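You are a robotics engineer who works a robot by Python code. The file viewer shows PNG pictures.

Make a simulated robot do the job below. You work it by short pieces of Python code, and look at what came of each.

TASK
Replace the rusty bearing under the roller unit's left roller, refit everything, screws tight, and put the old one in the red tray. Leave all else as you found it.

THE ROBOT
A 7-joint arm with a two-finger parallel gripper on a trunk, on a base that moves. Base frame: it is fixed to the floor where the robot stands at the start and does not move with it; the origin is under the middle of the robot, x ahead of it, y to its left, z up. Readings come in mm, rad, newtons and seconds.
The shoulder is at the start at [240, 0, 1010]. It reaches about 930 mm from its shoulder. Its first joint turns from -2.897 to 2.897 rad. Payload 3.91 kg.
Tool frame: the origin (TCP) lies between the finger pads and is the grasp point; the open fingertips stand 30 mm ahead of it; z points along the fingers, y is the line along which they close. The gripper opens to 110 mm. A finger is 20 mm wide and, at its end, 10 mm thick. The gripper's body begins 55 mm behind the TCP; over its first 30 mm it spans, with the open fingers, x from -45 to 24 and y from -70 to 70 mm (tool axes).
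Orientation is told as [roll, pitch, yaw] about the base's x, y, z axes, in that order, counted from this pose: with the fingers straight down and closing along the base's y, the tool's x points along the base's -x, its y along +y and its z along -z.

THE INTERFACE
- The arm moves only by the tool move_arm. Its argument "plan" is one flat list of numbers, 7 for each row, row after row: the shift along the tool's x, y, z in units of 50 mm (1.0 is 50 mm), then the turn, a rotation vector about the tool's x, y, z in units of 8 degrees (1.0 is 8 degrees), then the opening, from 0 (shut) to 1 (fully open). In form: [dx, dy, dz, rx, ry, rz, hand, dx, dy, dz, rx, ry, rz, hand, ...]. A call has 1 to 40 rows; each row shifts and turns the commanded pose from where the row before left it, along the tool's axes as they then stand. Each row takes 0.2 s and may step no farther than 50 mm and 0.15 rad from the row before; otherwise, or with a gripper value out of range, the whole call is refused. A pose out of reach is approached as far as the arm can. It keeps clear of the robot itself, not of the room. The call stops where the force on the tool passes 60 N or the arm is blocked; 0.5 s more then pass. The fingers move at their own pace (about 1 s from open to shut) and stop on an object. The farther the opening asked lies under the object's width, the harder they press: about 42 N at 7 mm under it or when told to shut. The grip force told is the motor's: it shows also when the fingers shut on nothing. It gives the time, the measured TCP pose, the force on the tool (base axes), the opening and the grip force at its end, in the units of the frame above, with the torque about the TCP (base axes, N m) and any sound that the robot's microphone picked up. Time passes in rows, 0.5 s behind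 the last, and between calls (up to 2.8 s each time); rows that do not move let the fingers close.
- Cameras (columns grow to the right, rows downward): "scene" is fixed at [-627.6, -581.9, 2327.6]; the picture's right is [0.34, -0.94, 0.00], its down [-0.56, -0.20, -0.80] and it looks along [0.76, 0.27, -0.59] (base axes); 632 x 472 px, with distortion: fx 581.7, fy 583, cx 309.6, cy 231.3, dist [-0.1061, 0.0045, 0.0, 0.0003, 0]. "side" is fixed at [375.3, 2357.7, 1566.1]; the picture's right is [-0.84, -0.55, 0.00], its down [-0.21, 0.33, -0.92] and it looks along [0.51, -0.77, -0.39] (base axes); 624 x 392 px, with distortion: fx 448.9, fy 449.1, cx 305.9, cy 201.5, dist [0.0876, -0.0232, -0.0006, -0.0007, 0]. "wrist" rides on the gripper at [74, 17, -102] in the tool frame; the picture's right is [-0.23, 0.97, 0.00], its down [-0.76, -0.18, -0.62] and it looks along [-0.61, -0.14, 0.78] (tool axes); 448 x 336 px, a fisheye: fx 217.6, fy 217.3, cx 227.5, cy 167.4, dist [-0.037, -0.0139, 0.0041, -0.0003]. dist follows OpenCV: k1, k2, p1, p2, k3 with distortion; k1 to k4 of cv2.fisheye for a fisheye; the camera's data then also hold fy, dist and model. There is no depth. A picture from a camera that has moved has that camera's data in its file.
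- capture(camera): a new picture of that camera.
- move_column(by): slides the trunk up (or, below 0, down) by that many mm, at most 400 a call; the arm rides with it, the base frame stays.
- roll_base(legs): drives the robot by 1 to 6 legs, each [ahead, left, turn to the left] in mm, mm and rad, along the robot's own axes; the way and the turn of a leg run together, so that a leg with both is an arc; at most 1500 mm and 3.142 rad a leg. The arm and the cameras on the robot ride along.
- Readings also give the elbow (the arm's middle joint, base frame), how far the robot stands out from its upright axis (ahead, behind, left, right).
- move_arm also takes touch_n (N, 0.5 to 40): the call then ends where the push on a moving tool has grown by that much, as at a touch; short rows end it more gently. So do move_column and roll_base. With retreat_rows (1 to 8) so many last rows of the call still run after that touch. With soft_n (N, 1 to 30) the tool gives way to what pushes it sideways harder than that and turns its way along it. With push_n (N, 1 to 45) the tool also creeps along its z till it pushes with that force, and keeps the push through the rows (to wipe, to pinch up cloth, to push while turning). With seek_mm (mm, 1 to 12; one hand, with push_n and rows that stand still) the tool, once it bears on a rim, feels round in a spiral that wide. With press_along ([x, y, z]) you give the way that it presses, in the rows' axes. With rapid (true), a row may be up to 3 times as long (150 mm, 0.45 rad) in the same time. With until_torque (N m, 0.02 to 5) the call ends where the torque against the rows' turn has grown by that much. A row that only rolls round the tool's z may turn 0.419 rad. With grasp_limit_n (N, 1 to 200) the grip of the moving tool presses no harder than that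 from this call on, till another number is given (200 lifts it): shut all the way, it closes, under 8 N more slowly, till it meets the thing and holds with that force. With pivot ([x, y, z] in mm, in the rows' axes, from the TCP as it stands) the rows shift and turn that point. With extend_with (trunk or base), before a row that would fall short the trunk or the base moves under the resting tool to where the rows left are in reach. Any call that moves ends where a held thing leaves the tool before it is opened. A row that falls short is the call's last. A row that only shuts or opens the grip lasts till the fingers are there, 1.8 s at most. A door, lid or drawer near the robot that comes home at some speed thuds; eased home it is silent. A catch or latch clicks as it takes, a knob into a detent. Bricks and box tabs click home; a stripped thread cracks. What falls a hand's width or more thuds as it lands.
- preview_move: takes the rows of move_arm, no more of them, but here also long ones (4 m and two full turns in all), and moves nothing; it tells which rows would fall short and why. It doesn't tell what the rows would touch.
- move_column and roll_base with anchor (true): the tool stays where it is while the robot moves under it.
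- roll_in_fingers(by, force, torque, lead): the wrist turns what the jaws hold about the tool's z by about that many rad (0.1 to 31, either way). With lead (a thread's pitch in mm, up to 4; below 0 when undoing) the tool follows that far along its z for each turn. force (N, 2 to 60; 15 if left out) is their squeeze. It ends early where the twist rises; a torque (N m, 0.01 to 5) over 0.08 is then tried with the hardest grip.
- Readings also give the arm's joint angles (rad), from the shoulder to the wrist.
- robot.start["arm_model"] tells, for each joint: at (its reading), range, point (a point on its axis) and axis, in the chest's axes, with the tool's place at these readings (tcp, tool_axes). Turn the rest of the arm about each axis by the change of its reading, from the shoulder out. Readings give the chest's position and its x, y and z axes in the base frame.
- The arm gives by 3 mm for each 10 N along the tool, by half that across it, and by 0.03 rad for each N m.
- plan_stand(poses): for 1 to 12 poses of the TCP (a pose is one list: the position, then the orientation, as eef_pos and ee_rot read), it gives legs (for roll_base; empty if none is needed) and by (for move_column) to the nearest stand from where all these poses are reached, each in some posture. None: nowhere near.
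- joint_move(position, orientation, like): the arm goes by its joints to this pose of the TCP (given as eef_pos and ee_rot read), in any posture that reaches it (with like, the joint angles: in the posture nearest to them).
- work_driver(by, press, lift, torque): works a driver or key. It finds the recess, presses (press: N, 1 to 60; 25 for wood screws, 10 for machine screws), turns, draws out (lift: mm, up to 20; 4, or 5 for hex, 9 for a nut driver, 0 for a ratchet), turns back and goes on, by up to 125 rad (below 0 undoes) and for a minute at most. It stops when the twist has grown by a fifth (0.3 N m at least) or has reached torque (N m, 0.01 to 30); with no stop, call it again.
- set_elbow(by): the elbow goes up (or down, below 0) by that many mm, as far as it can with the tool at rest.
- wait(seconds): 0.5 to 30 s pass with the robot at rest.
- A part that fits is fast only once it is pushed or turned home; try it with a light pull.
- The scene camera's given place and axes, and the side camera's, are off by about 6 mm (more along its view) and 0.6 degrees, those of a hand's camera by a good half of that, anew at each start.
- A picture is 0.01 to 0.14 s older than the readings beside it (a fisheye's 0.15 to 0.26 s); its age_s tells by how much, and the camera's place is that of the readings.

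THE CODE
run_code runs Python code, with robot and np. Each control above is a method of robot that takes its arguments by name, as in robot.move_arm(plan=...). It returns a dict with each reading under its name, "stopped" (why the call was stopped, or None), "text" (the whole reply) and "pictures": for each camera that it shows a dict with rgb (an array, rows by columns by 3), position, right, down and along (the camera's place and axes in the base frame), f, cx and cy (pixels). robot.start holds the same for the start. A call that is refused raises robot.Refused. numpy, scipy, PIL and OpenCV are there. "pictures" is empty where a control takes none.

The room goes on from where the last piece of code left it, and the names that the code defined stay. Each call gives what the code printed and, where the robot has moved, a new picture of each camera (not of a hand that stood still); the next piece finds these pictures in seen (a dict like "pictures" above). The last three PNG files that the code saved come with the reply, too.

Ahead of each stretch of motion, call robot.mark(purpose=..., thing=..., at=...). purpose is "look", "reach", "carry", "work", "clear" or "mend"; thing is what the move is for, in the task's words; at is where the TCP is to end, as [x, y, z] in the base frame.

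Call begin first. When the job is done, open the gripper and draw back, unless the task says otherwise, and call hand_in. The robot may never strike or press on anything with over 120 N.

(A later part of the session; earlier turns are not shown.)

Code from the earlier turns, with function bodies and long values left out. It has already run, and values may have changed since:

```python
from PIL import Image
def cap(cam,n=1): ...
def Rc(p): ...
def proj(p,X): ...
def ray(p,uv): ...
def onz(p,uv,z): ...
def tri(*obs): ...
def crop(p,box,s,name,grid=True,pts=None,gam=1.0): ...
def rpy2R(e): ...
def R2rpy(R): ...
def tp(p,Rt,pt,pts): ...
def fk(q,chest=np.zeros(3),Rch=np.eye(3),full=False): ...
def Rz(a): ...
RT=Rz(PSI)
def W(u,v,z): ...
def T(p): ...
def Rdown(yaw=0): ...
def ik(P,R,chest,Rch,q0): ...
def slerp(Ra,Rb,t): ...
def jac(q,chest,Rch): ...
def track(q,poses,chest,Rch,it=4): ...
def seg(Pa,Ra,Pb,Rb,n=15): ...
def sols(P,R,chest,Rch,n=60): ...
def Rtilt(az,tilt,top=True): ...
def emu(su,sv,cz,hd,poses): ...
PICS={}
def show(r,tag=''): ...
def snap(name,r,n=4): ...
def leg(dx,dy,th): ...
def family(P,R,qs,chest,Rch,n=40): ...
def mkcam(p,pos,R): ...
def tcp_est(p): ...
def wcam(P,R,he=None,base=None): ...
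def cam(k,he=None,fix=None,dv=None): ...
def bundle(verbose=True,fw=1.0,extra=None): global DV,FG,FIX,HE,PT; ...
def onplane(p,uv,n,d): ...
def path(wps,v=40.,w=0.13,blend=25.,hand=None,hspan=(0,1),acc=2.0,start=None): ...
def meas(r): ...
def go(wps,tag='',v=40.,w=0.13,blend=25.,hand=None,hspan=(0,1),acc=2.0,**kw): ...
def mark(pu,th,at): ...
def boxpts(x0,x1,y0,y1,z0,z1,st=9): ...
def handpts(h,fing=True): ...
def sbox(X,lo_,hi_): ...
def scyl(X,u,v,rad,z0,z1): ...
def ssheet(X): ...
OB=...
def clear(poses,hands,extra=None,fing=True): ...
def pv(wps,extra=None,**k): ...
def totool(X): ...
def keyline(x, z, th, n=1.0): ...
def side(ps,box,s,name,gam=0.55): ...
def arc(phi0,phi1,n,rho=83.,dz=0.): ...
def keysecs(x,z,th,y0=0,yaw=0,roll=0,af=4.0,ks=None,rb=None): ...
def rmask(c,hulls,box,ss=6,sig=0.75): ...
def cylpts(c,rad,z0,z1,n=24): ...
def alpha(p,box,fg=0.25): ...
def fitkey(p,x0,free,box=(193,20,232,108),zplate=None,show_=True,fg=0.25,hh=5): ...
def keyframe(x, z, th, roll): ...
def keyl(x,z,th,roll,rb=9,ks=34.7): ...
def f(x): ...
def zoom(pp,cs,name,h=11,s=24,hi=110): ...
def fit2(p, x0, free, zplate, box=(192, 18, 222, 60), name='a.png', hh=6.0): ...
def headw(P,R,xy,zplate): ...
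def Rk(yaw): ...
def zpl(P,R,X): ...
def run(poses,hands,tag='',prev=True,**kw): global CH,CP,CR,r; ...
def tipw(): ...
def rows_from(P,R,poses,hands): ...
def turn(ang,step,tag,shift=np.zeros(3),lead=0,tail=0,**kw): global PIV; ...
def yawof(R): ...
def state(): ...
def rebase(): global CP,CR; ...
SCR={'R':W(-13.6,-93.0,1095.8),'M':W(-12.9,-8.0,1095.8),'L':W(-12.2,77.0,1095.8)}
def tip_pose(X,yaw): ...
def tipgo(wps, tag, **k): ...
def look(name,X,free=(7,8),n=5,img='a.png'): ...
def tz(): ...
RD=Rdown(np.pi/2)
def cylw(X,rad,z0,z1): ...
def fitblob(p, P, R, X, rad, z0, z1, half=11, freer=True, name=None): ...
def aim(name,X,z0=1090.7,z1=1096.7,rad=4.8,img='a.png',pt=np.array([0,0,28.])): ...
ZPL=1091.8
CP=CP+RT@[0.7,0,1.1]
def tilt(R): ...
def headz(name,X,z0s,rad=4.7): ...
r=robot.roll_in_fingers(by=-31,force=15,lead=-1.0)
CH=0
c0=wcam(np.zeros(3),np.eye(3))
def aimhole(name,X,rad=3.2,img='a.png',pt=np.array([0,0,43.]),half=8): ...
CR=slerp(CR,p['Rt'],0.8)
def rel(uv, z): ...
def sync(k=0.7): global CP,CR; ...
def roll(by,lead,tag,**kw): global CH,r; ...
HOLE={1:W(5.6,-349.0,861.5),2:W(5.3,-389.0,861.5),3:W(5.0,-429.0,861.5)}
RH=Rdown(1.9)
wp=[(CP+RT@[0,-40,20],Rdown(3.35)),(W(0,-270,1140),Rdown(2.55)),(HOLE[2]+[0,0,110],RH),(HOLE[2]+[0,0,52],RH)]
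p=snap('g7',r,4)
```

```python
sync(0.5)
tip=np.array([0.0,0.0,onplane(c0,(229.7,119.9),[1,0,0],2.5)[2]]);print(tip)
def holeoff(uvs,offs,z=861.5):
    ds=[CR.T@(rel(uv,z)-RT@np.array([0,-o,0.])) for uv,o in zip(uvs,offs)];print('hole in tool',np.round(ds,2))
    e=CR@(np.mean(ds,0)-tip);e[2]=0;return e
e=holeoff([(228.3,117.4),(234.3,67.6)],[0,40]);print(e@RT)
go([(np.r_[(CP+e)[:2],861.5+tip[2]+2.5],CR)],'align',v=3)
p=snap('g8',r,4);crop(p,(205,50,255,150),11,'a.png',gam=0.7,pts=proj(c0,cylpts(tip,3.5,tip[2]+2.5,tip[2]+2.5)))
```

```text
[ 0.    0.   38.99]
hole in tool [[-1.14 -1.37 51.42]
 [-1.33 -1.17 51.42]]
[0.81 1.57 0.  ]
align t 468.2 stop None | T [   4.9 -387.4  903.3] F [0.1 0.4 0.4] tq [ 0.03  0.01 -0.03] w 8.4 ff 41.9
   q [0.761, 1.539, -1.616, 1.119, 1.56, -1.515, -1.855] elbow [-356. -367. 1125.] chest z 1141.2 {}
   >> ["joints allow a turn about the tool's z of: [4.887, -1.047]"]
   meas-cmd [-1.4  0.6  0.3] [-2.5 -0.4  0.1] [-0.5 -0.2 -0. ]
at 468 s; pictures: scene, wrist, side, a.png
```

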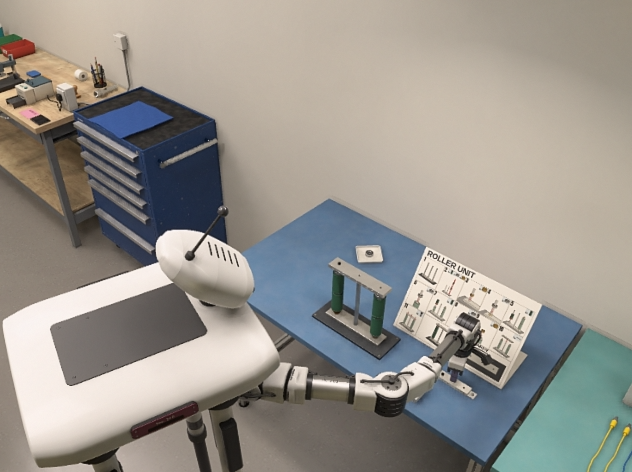

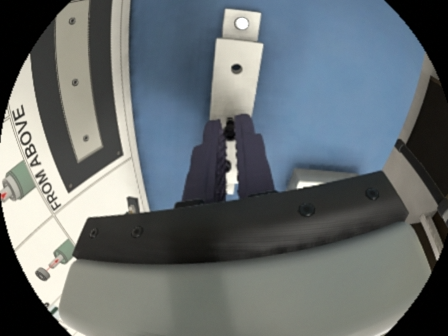

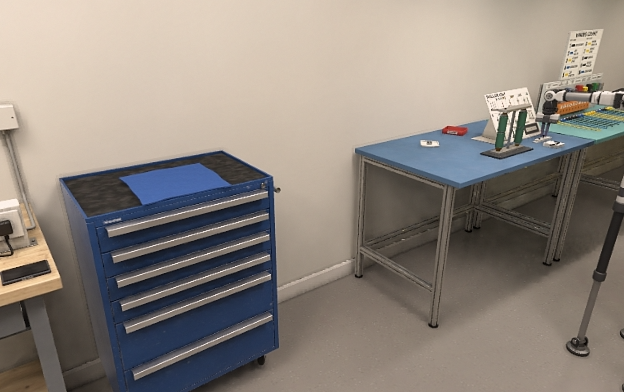

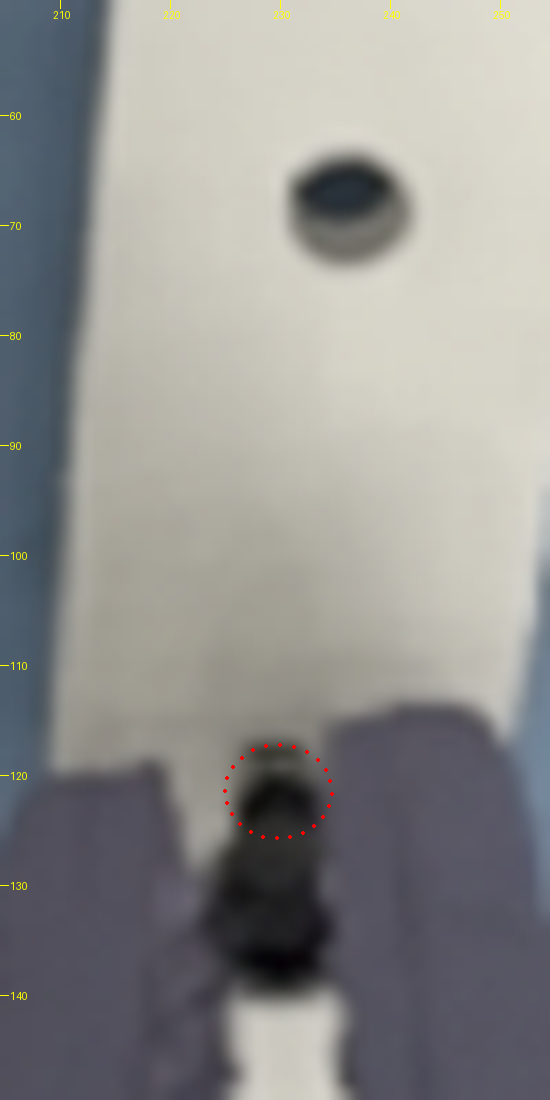

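```python
go([(CP+[0,0,-9.5],CR)],'in',v=1.6,acc=1,touch_n=3.5)
if CP[2]<896:
    H2POSE=(CP.copy(),CR.copy())
    mark('clear','middle screw',CP+[0,0,30])
    run([(CP,CR)]*2+[(CP+[0,0,3],CR)],[20]*3,'open')
    p=snap('g9',r,3);crop(p,(205,100,255,180),8,'b.png',gam=0.7)
    sync(0.6)
    mark('reach','left screw',W(-13.2,76.8,1124))
    wp=[(CP+[0,0,80],RH),(W(-5,-250,1160),Rdown(1.7)),(W(-13,50,1165),RD),(W(-13.2,76.8,1133),RD)]
    go(wp,'toL',v=38,blend=50,acc=4)
    e=aim('i0',SCR['L'],z0=ZPL,z1=ZPL+6,img=None);sync(0.5)
    go([(W(-13.2,76.8,1124.6),RD)],'down',v=3);sync(0.5)
    e=aim('i1',SCR['L'],z0=ZPL,z1=ZPL+6)
```

```text
in t 469.9 stop None | T [   5.4 -388.1  893.2] F [-0.7 -0.2  0.4] tq [ 0.02 -0.   -0.02] w 8.4 ff 42.4
   q [0.759, 1.525, -1.62, 1.112, 1.55, -1.504, -1.857] elbow [-356. -366. 1124.] chest z 1141.2 {}
   >> ["joints allow a turn about the tool's z of: [4.887, -1.047]"]
   meas-cmd [-0.8 -0.  -0.3] [-2.1 -1.2  0.5] [-0.5 -0.2 -0. ]
open t 471.3 stop None | T [   6.2 -386.5  897. ] F [0.4 0.4 0.2] tq [-0.01  0.01  0.01] w 20.5 ff 0.0
   q [0.757, 1.527, -1.618, 1.11, 1.552, -1.51, -1.857] elbow [-357. -369. 1124.] chest z 1141.2 {}
   >> ["joints allow a turn about the tool's z of: [4.887, -1.047]"]
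   meas-cmd [-0.   1.5  0.5] [-2.1 -0.7 -0.7] [-0.5 -0.2 -0. ]
toL t 476.0 stop None | T [ -14.    74.7 1133.6] F [-0.2 -0.1  0. ] tq [-0.03 -0.01  0.03] w 20.5 ff 0.1
   q [0.171, 1.932, -1.468, 1.395, 1.909, -1.73, -0.616] elbow [-245. -193. 1270.] chest z 1140.2 {}
   >> ["joints allow a turn about the tool's z of: [3.665, -2.443]"]
   meas-cmd [-0.8 -2.1  0.6] [-1.7 -1.   0.7] [-4.  -2.   1.2]
i0 offset (table) [0.96 1.4 ] r 4.53 seen at [-13.6  76.7]
down t 477.4 stop None | T [ -11.8   76.5 1126. ] F [ 0.8 -0.1 -0.5] tq [-0.03  0.01  0.01] w 20.5 ff 0.1
   q [0.166, 1.918, -1.475, 1.395, 1.897, -1.721, -0.614] elbow [-243. -193. 1262.] chest z 1140.2 {}
   >> ["joints allow a turn about the tool's z of: [3.665, -2.443]"]
   meas-cmd [ 1.4 -0.3  1.4] [0.8 0.5 0.7] [-4.  -2.   1.2]
i1 offset (table) [-1.11 -1.16] r 4.58 seen at [-13.2  75.9]
at 477 s; pictures: scene, wrist, side, b.png, a.png
```

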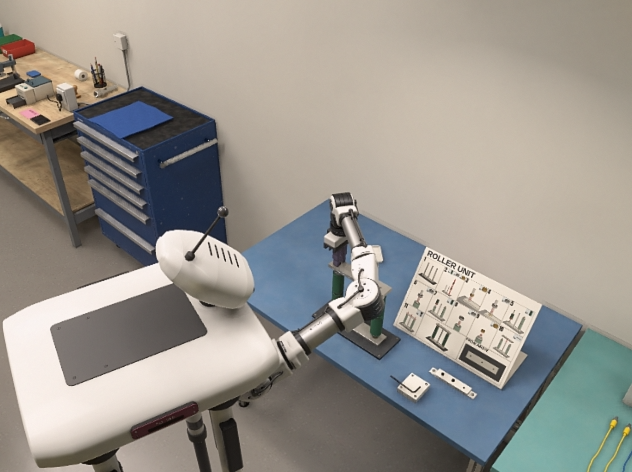

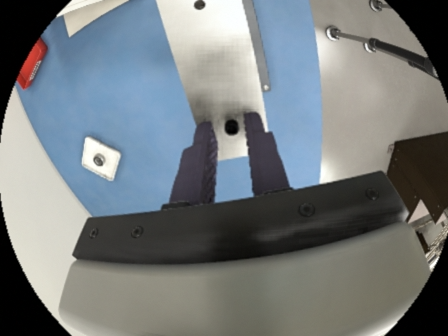

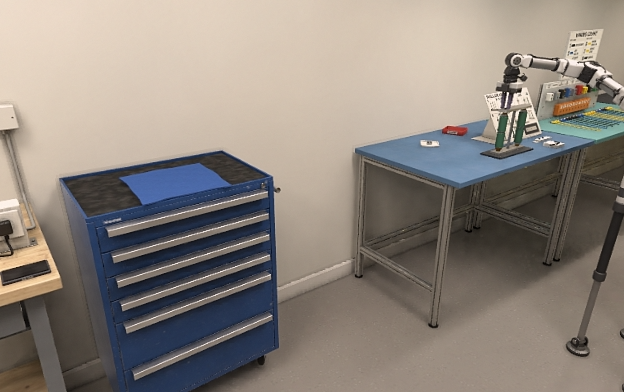

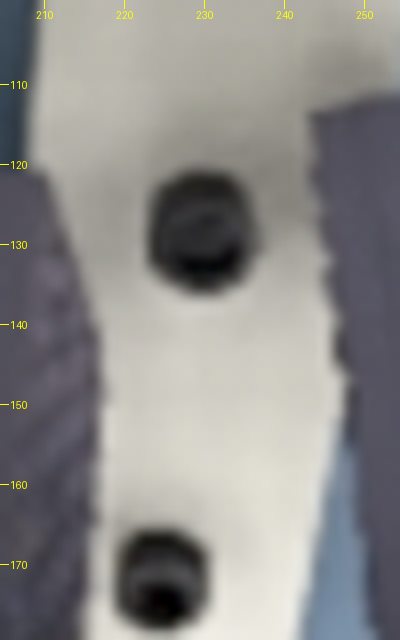

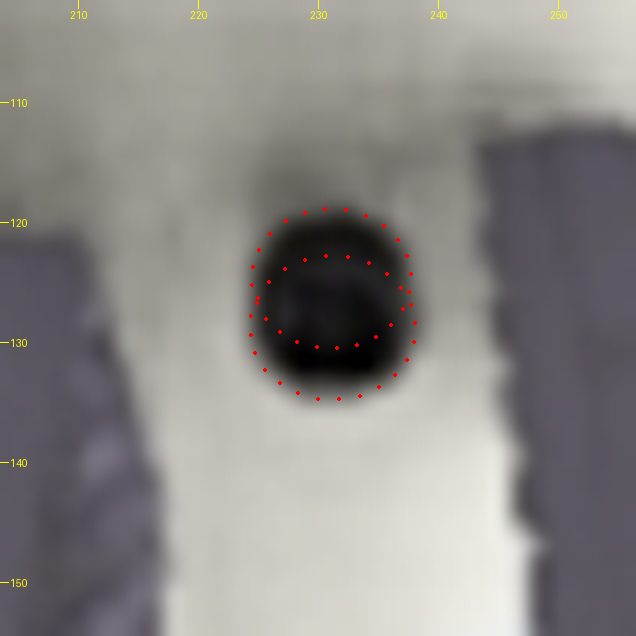

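```python
go([(np.r_[(CP+0.7*e)[:2],1123.9],RD)],'centre',v=1.5)
e=aim('i2',SCR['L'],z0=ZPL,z1=ZPL+6,img=None)
if np.linalg.norm(e)<1.2:
    mark('work','left screw',CP+[0,0,4])
    roll(-31,-1.0,'roll',force=15)
    if not r['stopped']:
        print(headz(snap('i3',r,4) and 'i3',SCR['L'],[ZPL+2.8]))
        go([(W(-13.3,76.7,1124.8),Rdown(yawof(CR)))],'deeper',v=1.8)
        e=aim('i4',SCR['L'],z0=ZPL+2.8,z1=ZPL+8.8,img=None)
        if np.linalg.norm(e)<1.3: roll(-31,-1.0,'roll',force=25)
p=snap('i5',r,4);crop(p,(200,90,260,150),12,'a.png',gam=0.7)
```

```text
centre t 478.3 stop None | T [ -12.3   76.7 1124.4] F [ 0.5 -0.4  0.7] tq [-0.01  0.01  0.01] w 20.5 ff 0.2
   q [0.169, 1.915, -1.471, 1.396, 1.901, -1.721, -0.614] elbow [-244. -194. 1265.] chest z 1140.2 {}
   >> ["joints allow a turn about the tool's z of: [3.665, -2.443]"]
   meas-cmd [1.2 0.6 0.5] [0.3 1.1 1.6] [3.  4.  3.2]
i2 offset (table) [-1.   -0.34] r 4.57 seen at [-13.8  76.1]
roll t 547.6 stop None | T [ -13.    76.4 1127.3] F [-0.1 -0.2 -0.1] tq [ 0.02 -0.01  0.01] w 15.4 ff 0.0
   q [0.093, 1.634, -1.131, 1.395, 1.571, -2.014, -2.681] elbow [-217. -179. 1179.] chest z 1140.4 {}
    ['fingers rolled: -17.802', 'strokes: 7']
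   yaw -2.6 tilt [-0.01  0.01]
[[-13.55  76.78]]
deeper t 548.9 stop None | T [ -12.4   76.4 1125.1] F [-0.4  0.1  0.3] tq [-0.01 -0.02 -0.03] w 15.4 ff 0.0
   q [0.127, 1.731, -1.248, 1.398, 1.677, -1.916, -2.686] elbow [-223. -187. 1205.] chest z 1138.0 {}
   >> ["joints allow a turn about the tool's z of: [5.76, -0.175]"]
   meas-cmd [ 0.9 -0.3  0.3] [1.3 0.2 1. ] [-3.1 -0.7  0. ]
i4 offset (table) [0.53 0.23] r 4.71 seen at [-11.7  76.4]
roll t 588.5 stop it has come off its thread and is still held | T [ -13.3   76.5 1128.3] F [-1.2 -0.7 -0.4] tq [-0.    0.03  0.02] w 8.5 ff 21.9
   q [0.115, 1.688, -1.196, 1.4, 1.627, -1.957, -2.506] elbow [-221. -187. 1195.] chest z 1141.0 {}
    ['fingers rolled: -9.25', 'strokes: 4', 'stopped: it has come off its thread and is still held']
   yaw -2.77 tilt [0. 0.]
at 589 s; pictures: scene, wrist, side, a.png
```

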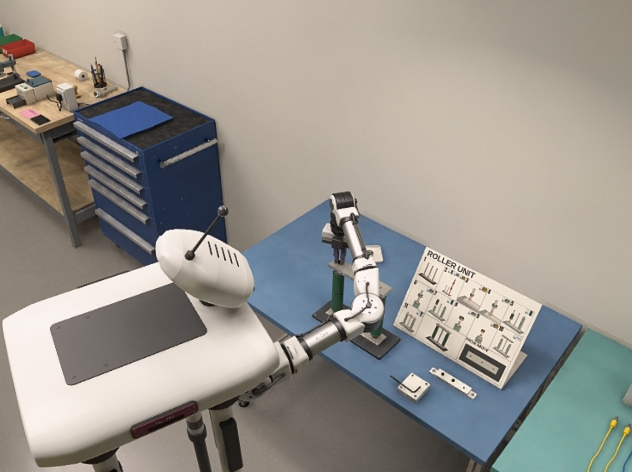

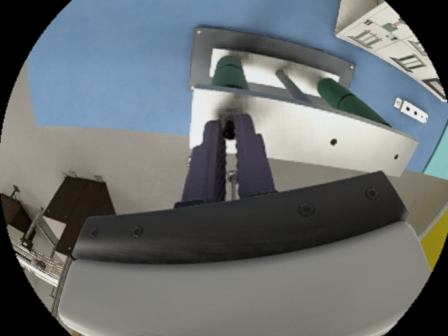

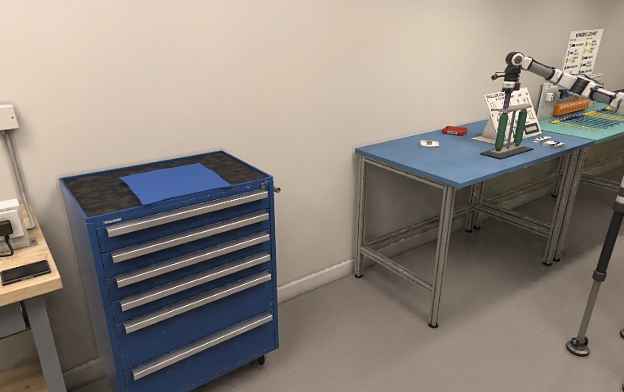

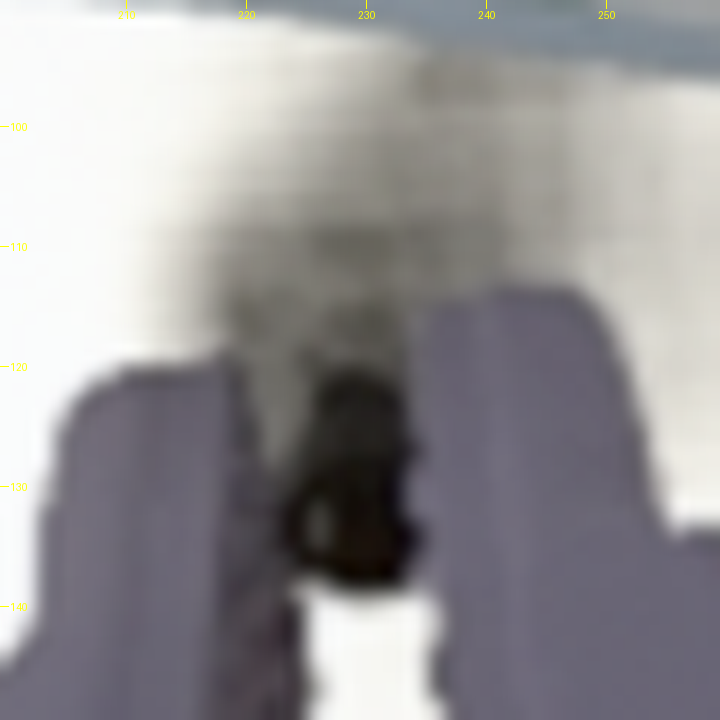

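```python
mark('carry','left screw',HOLE[3]+[0,0,33])
go([(CP+[0,0,18],CR)],'lift',v=4,acc=2,grasp_limit_n=200)
p=snap('i6',r,4)
wp=[(CP+RT@[0,-50,20],Rdown(3.35)),(W(0,-280,1140),Rdown(2.45)),(HOLE[3]+[0,0,110],RH),(HOLE[3]+[0,0,52],RH)]
print(pv(wp,np.array([[0,0,48.]]),v=25,w=0.09,blend=50,acc=4))
go(wp,'toH3',v=25,w=0.09,blend=50,acc=4)
p=snap('i7',r,4)
side([PICS['i6'],p],(205,50,255,150),11,'a.png',gam=0.7)
```

```text
lift t 590.2 stop None | T [ -13.1   75.6 1149.5] F [0.3 0.1 0. ] tq [ 0.01  0.   -0.01] w 8.3 ff 42.0
   q [0.148, 1.859, -1.353, 1.367, 1.817, -1.831, -2.541] elbow [-237. -192. 1251.] chest z 1140.9 {}
   >> ["joints allow a turn about the tool's z of: [5.585, -0.349]"]
   meas-cmd [-0.5 -0.5  2.9] [ 1.2 -0.2  0.9] [-1.9 -0.7 -0. ]
('every row is in reach', 30, {'table': (15.5, 29), 'holder': (3.5, 29), 'unit': (8.7, 0), 'sheet': (76.2, 29)})
toH3 t 596.5 stop None | T [   5.5 -429.7  917.3] F [-0.   0.1  0.1] tq [ 0.02 -0.    0.  ] w 8.3 ff 41.9
   q [0.744, 1.527, -1.574, 0.97, 1.536, -1.541, -1.988] elbow [-348. -362. 1134.] chest z 1148.5 {}
   >> ["joints allow a turn about the tool's z of: [4.887, -0.873]"]
   meas-cmd [ 0.5 -0.7  3.8] [-0.1 -1.9  3. ] [-0.9 -3.5  2. ]
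at 597 s; pictures: scene, wrist, side, a.png
```

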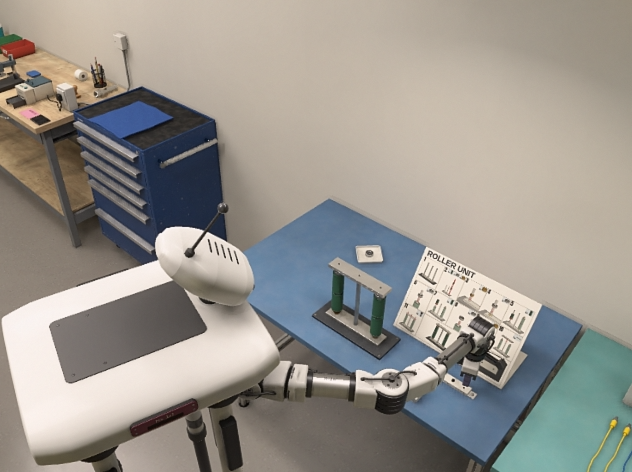

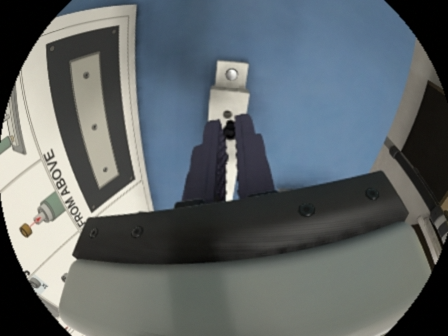

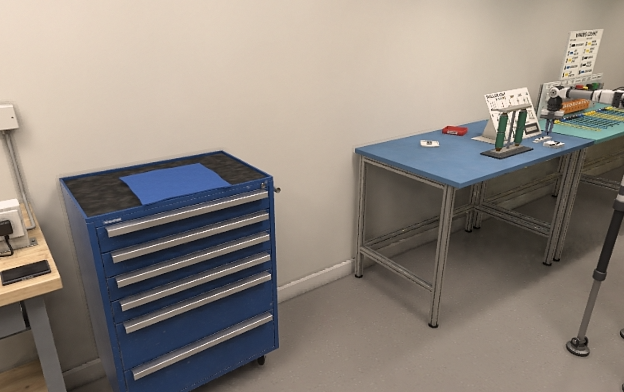

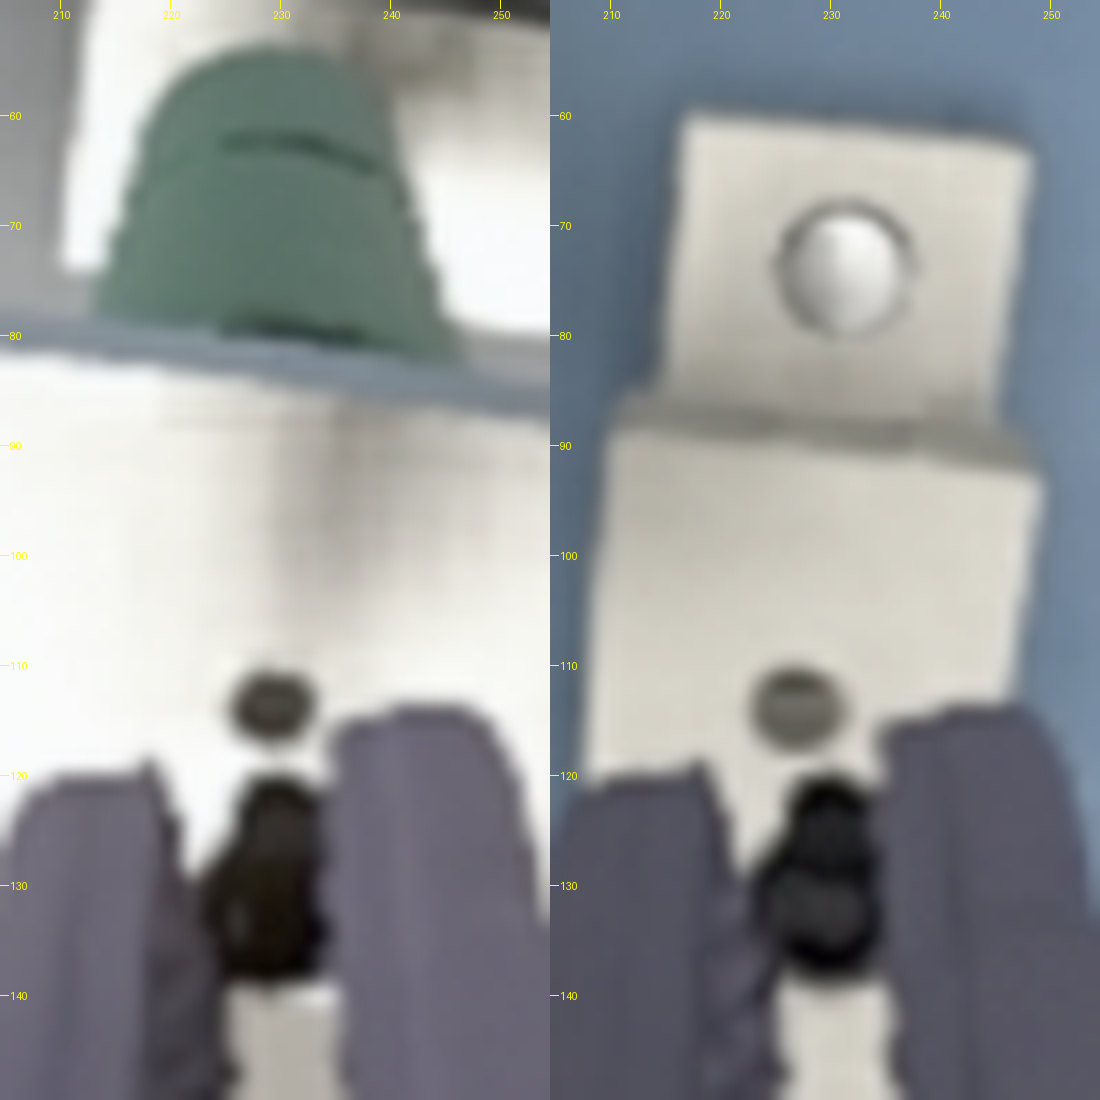

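```python
print(T(CP), yawof(CR), CH)
print(OB)
```

```text
[   5.  -429.   913.5] 1.9 0
{'table': <function <lambda> at 0x7fbe5098f1a0>, 'block': <function <lambda> at 0x7fbe5098f7e0>, 'holder': <function <lambda> at 0x7fbe5098f880>, 'unit': <function <lambda> at 0x7fbe5098f6a0>, 'sheet': <function ssheet at 0x7fbe5098efc0>}
at 597 s; pictures: none, as the robot has not moved
```

```python
sync(0.8)
tip=np.array([0,0,39.5])
e=holeoff([(227.0,114.0)],[0]);print((e@RT).round(2),T(CP))
tgt=CP+e;tgt[2]=861.5+39.5+2.5
mark('carry','left screw',W(5,-429,893.5))
go([(tgt,RH)],'i8',v=3.5,acc=1.5)
p=snap('i8',r,4);crop(p,(195,80,265,150),12,'a.png',gam=0.7)
```

```text
hole in tool [[ 0.26 -2.07 55.14]]
[2.08 0.41 0.  ] [   5.13 -430.01  916.2 ]
i8 t 597.9 stop None | T [   7.2 -429.8  905.1] F [ 0.5 -0.   0.1] tq [ 0.03  0.01 -0.02] w 8.3 ff 42.4
   q [0.738, 1.51, -1.578, 0.963, 1.522, -1.527, -1.988] elbow [-351. -365. 1126.] chest z 1148.5 {}
   >> ["joints allow a turn about the tool's z of: [4.887, -0.873]"]
   meas-cmd [ 0.  -0.2  1.6] [-0.9 -0.5  1.5] [-2.8 -4.1  2. ]
at 598 s; pictures: scene, wrist, side, a.png
```

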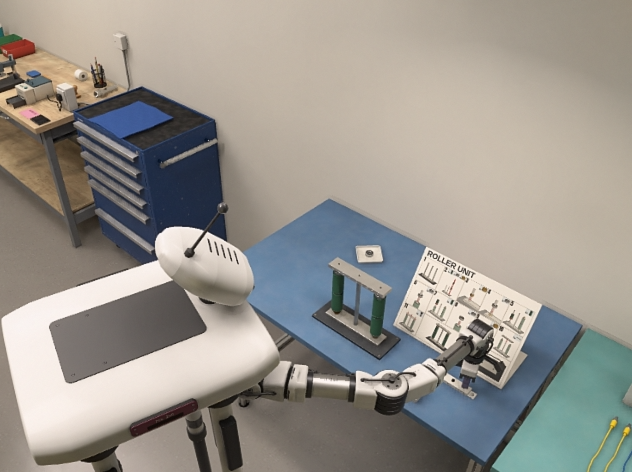

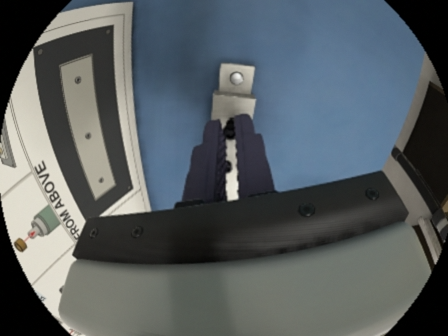

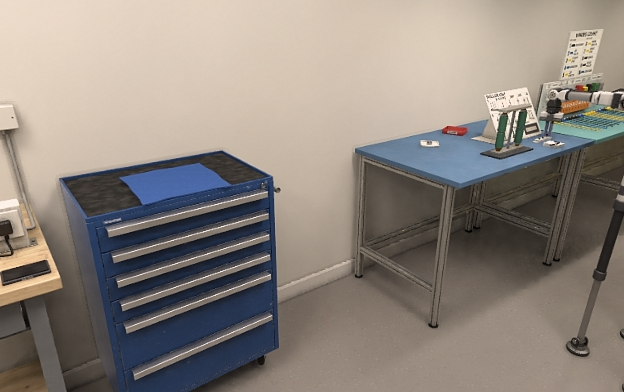

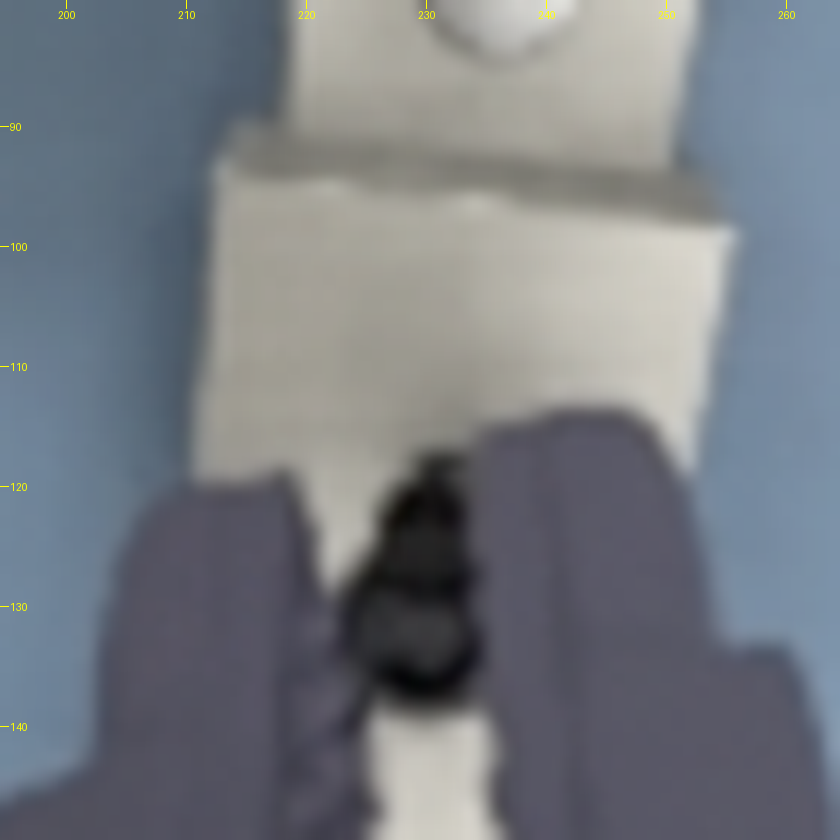

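```python
Pm=(2*tcp_est(p)+meas(r)[2])/3;P=np.r_[CP[:2],(Pm[2]+CP[2])/2+0.5];c=wcam(P,CR)
tw=P+CR@tip
pts=np.r_[proj(c,cylpts(tw,3.5,861.5,861.5))]
crop(p,(215,105,247,145),22,'a.png',gam=0.55,pts=pts)
print(proj(c,[tw[0],tw[1],861.5]),proj(c,tw))
print(rel((236.1,78.2),853.5)@RT)
p7=PICS['i7'];crop(p7,(215,100,247,140),22,'b.png',gam=0.55)
```

```text
[[229.79 120.41]] [[229.84 122.73]]
[ -1.4  -30.69 -50.78]
at 598 s; pictures: a.png, b.png
```

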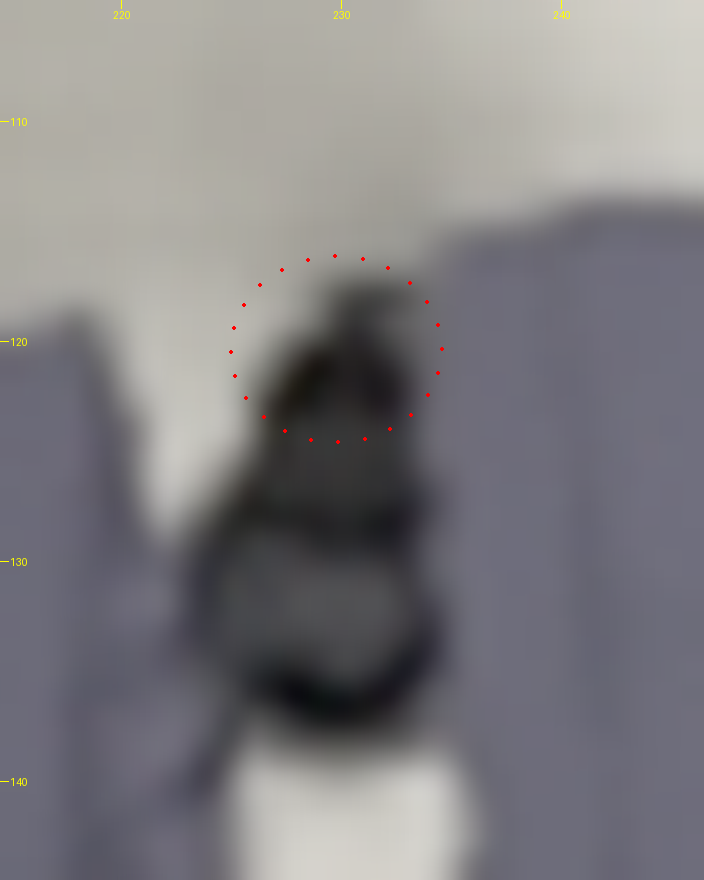

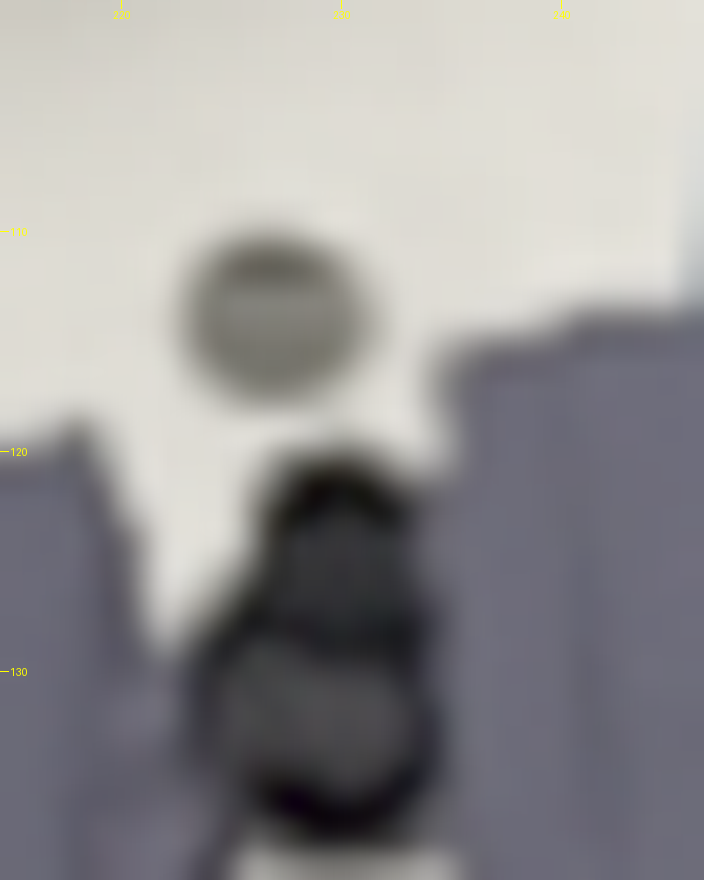

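```python
def cen(p,uv,h=9):
    g=p['rgb'].astype(float).mean(2);return g[int(uv[1])-h:int(uv[1])+h+1,int(uv[0])-h:int(uv[0])+h+1]
crop(p7,(215,58,250,93),20,'a.png');crop(p,(220,62,255,97),20,'b.png')
c7=wcam(tcp_est(p7),RH);hole7=onz(c7,(226.9,114.0),861.5)
for zz in(853,855,857):
    b7=onz(c7,(231.4,74),zz);b8=onz(c,(236.1,78.2),zz);print(zz,((b8+hole7-b7-tw)@RT).round(2))
print(((onz(c,(231.6,121.3),861.5)-tw)@RT).round(2))
```

```text
853 [-1.03  0.49 -3.78]
855 [-0.98  0.46 -3.78]
857 [-0.93  0.42 -3.78]
[-1.39  0.6  -3.78]
at 598 s; pictures: a.png, b.png
```

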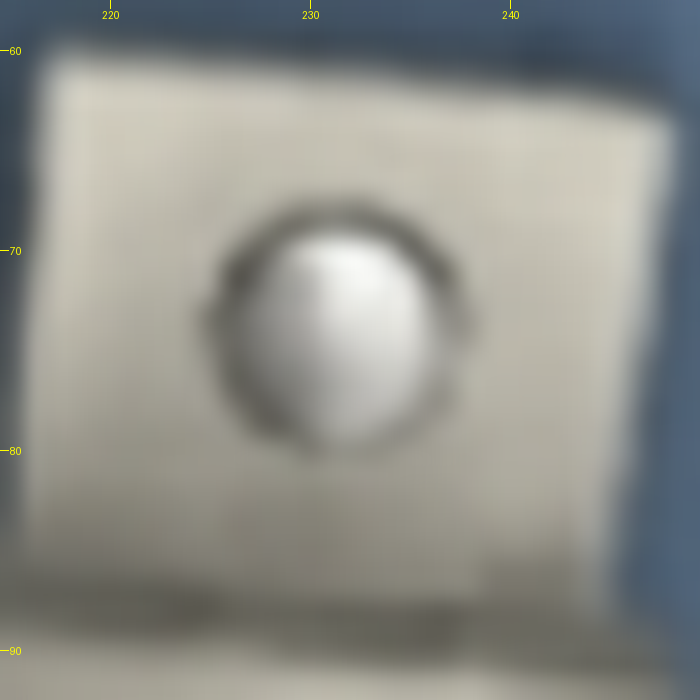

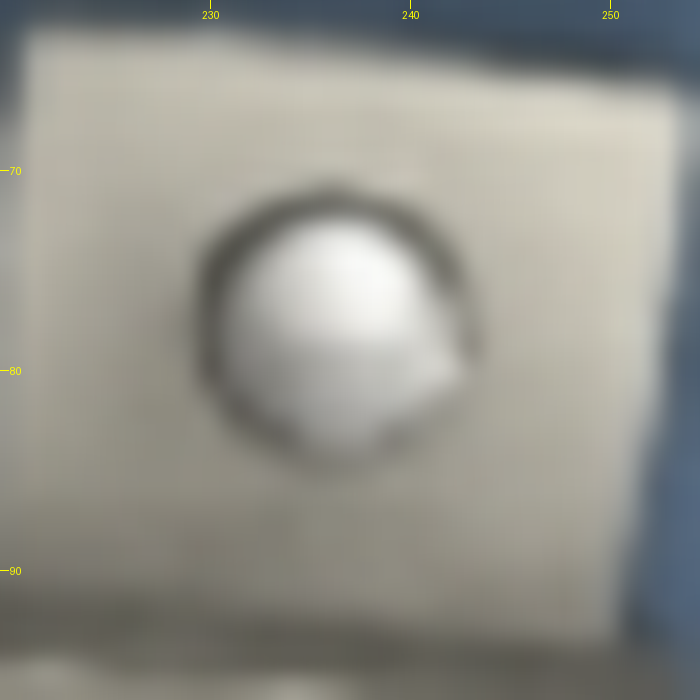

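```python
e=RT@np.array([-1.1,0.5,0])
go([(CP+e+[0,0,-1.0],CR),(CP+e+[0,0,-10.3],CR)],'i9',v=1.5,acc=1,blend=0.3,touch_n=3.5)
p=snap('i9',r,3);crop(p,(195,80,265,150),12,'a.png',gam=0.7)
```

```text
i9 t 600.1 stop None | T [   4.8 -428.4  893.1] F [ 0.1  0.7 -0.4] tq [0. 0. 0.] w 8.3 ff 42.1
   q [0.745, 1.491, -1.581, 0.974, 1.51, -1.513, -1.981] elbow [-351. -362. 1116.] chest z 1148.5 {}
   >> ["joints allow a turn about the tool's z of: [4.887, -0.873]"]
   meas-cmd [-1.4  0.7 -0.1] [-1.7  0.3 -0.1] [ 1.  -2.8  1. ]
at 600 s; pictures: scene, wrist, side, a.png
```

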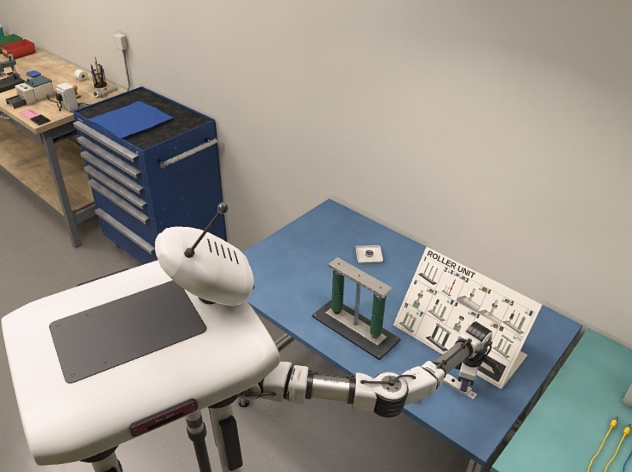

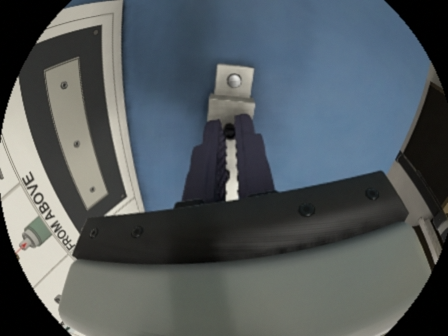

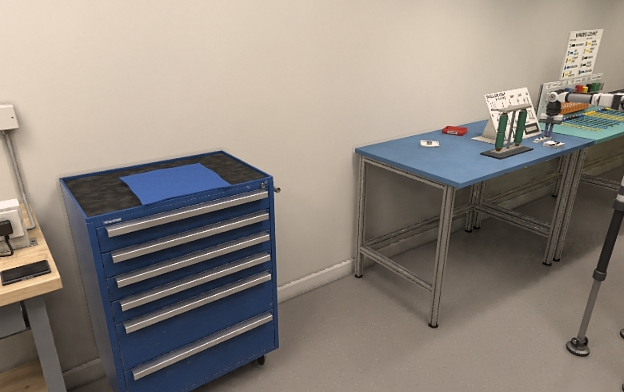

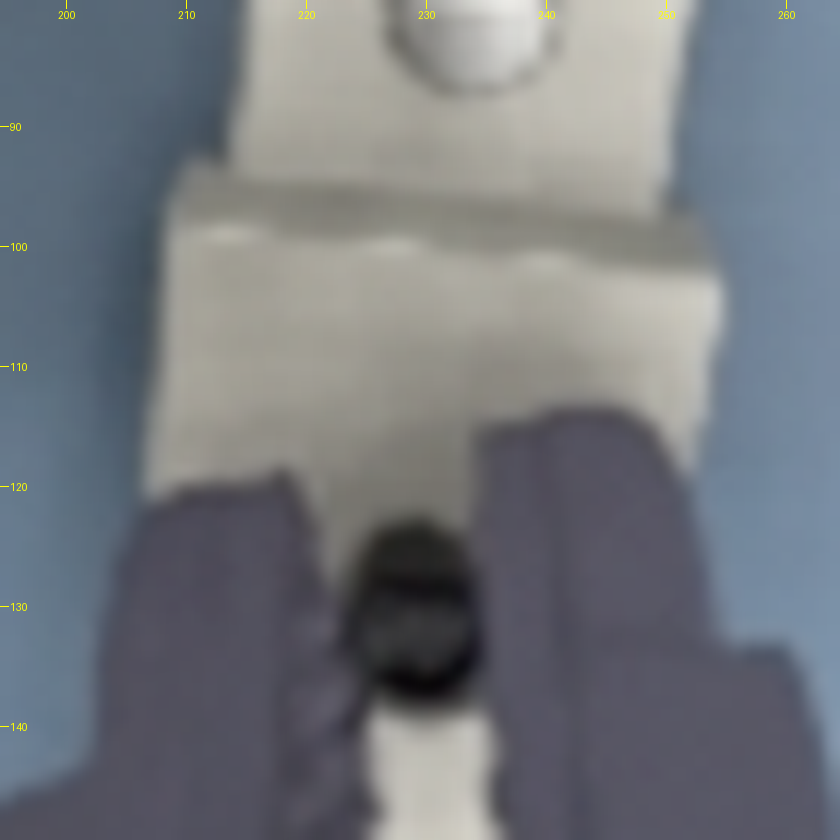

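```python
H3POSE=(CP.copy(),CR.copy(),meas(r))
mark('clear','left screw',CP+[0,0,3])
run([(CP,CR)]*2+[(CP+[0,0,3],CR)],[20]*3,'i10')
p=snap('i10',r,3);crop(p,(195,80,265,150),10,'a.png',gam=0.7)
print(list(PICS.keys()))
```

```text
i10 t 601.6 stop None | T [   6.4 -428.   895.6] F [-0.6 -0.   0.1] tq [-0.01  0.02 -0.02] w 20.5 ff 0.0
   q [0.737, 1.492, -1.576, 0.956, 1.515, -1.524, -1.991] elbow [-350. -363. 1118.] chest z 1148.5 {}
   >> ["joints allow a turn about the tool's z of: [4.887, -0.873]"]
   meas-cmd [ 0.3  1.1 -0.6] [-1.4 -0.4 -1.4] [4.1 3.5 3. ]
['w0', 'w1', 'w2', 'k0', 'S', 'D', 'k1', 'k2', 's0', 'D2', 'S2', 's0b', 'D3', 's1', 's1b', 's2', 's3', 's4', 's5', 's6', 's7', 'b0', 'b1', 'b2', 'b3', 'c0', 'c1', 'c2', 'c3', 'c4', 'c5', 'c6', 'c7', 'c8', 'c9', 'c10', 'c11', 'm0', 'm1', 'm2', 'l0', 'l1', 'l2', 'l3', 'l4', 'p0', 'p1', 'p2', 'f0', 'f1', 'f2', 'f3', 'f4', 'f5', 'f6', 'h0', 'h1', 'h2', 'h3', 'h4', 'g0', 'g1', 'g2', 'g3', 'g4', 'g5', 'g6', 'g7', 'g8', 'g9', 'i0', 'i1', 'i2', 'i3', 'i4', 'i5', 'i6', 'i7', 'i8', 'i9', 'i10']
at 602 s; pictures: scene, wrist, side, a.png
```

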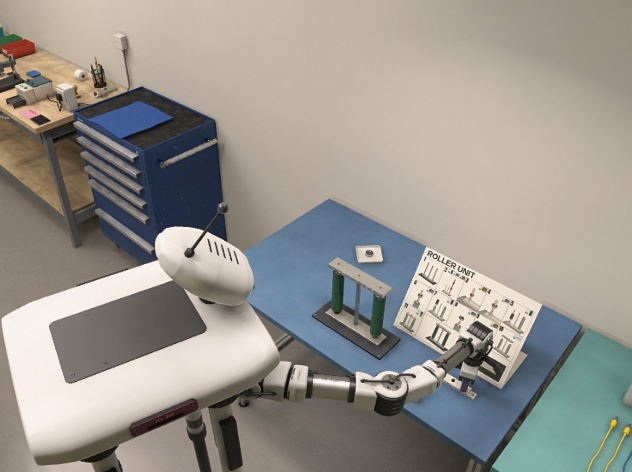

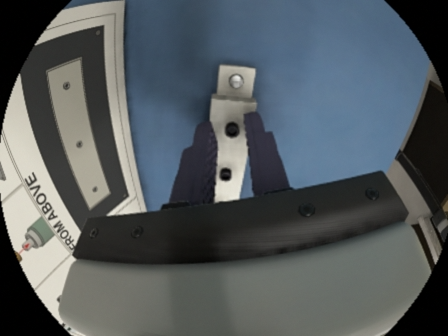

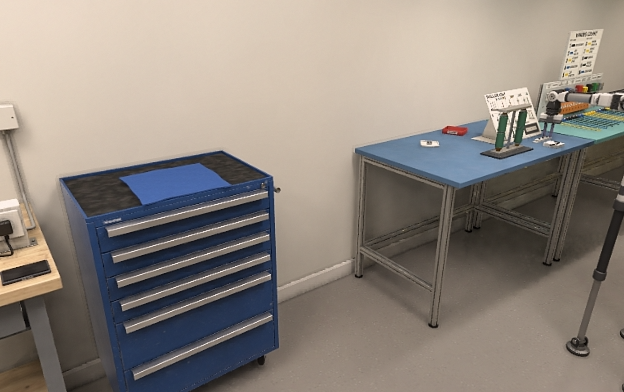

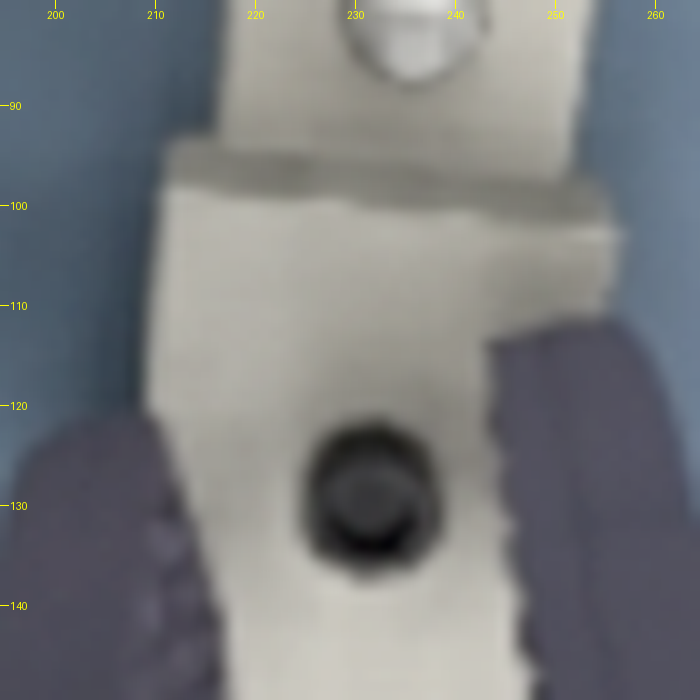

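```python
from PIL import ImageDraw
def sheetof(names,fn,nc=4,s=0.8):
    w,h=int(448*s),int(336*s);im=Image.new('RGB',(nc*w,((len(names)+nc-1)//nc)*h))
    for i,n in enumerate(names):
        a=Image.fromarray(PICS[n]['rgb']).resize((w,h));ImageDraw.Draw(a).text((3,3),n,fill=(255,255,0));im.paste(a,((i%nc)*w,(i//nc)*h))
    im.save(fn)
sheetof(['w0','w1','w2','k0','k1','k2','s0','s1','b0','b1','b2','b3','c0','m0','l0','l1','p0','p1','p2','f0'],'a.png')
sheetof(['f1','f4','f5','h0','h1','h2','g0','g1','g4','g5','g6','i0','i1','i2','i4','i5'],'b.png')
```

```text
at 602 s; pictures: a.png, b.png
```

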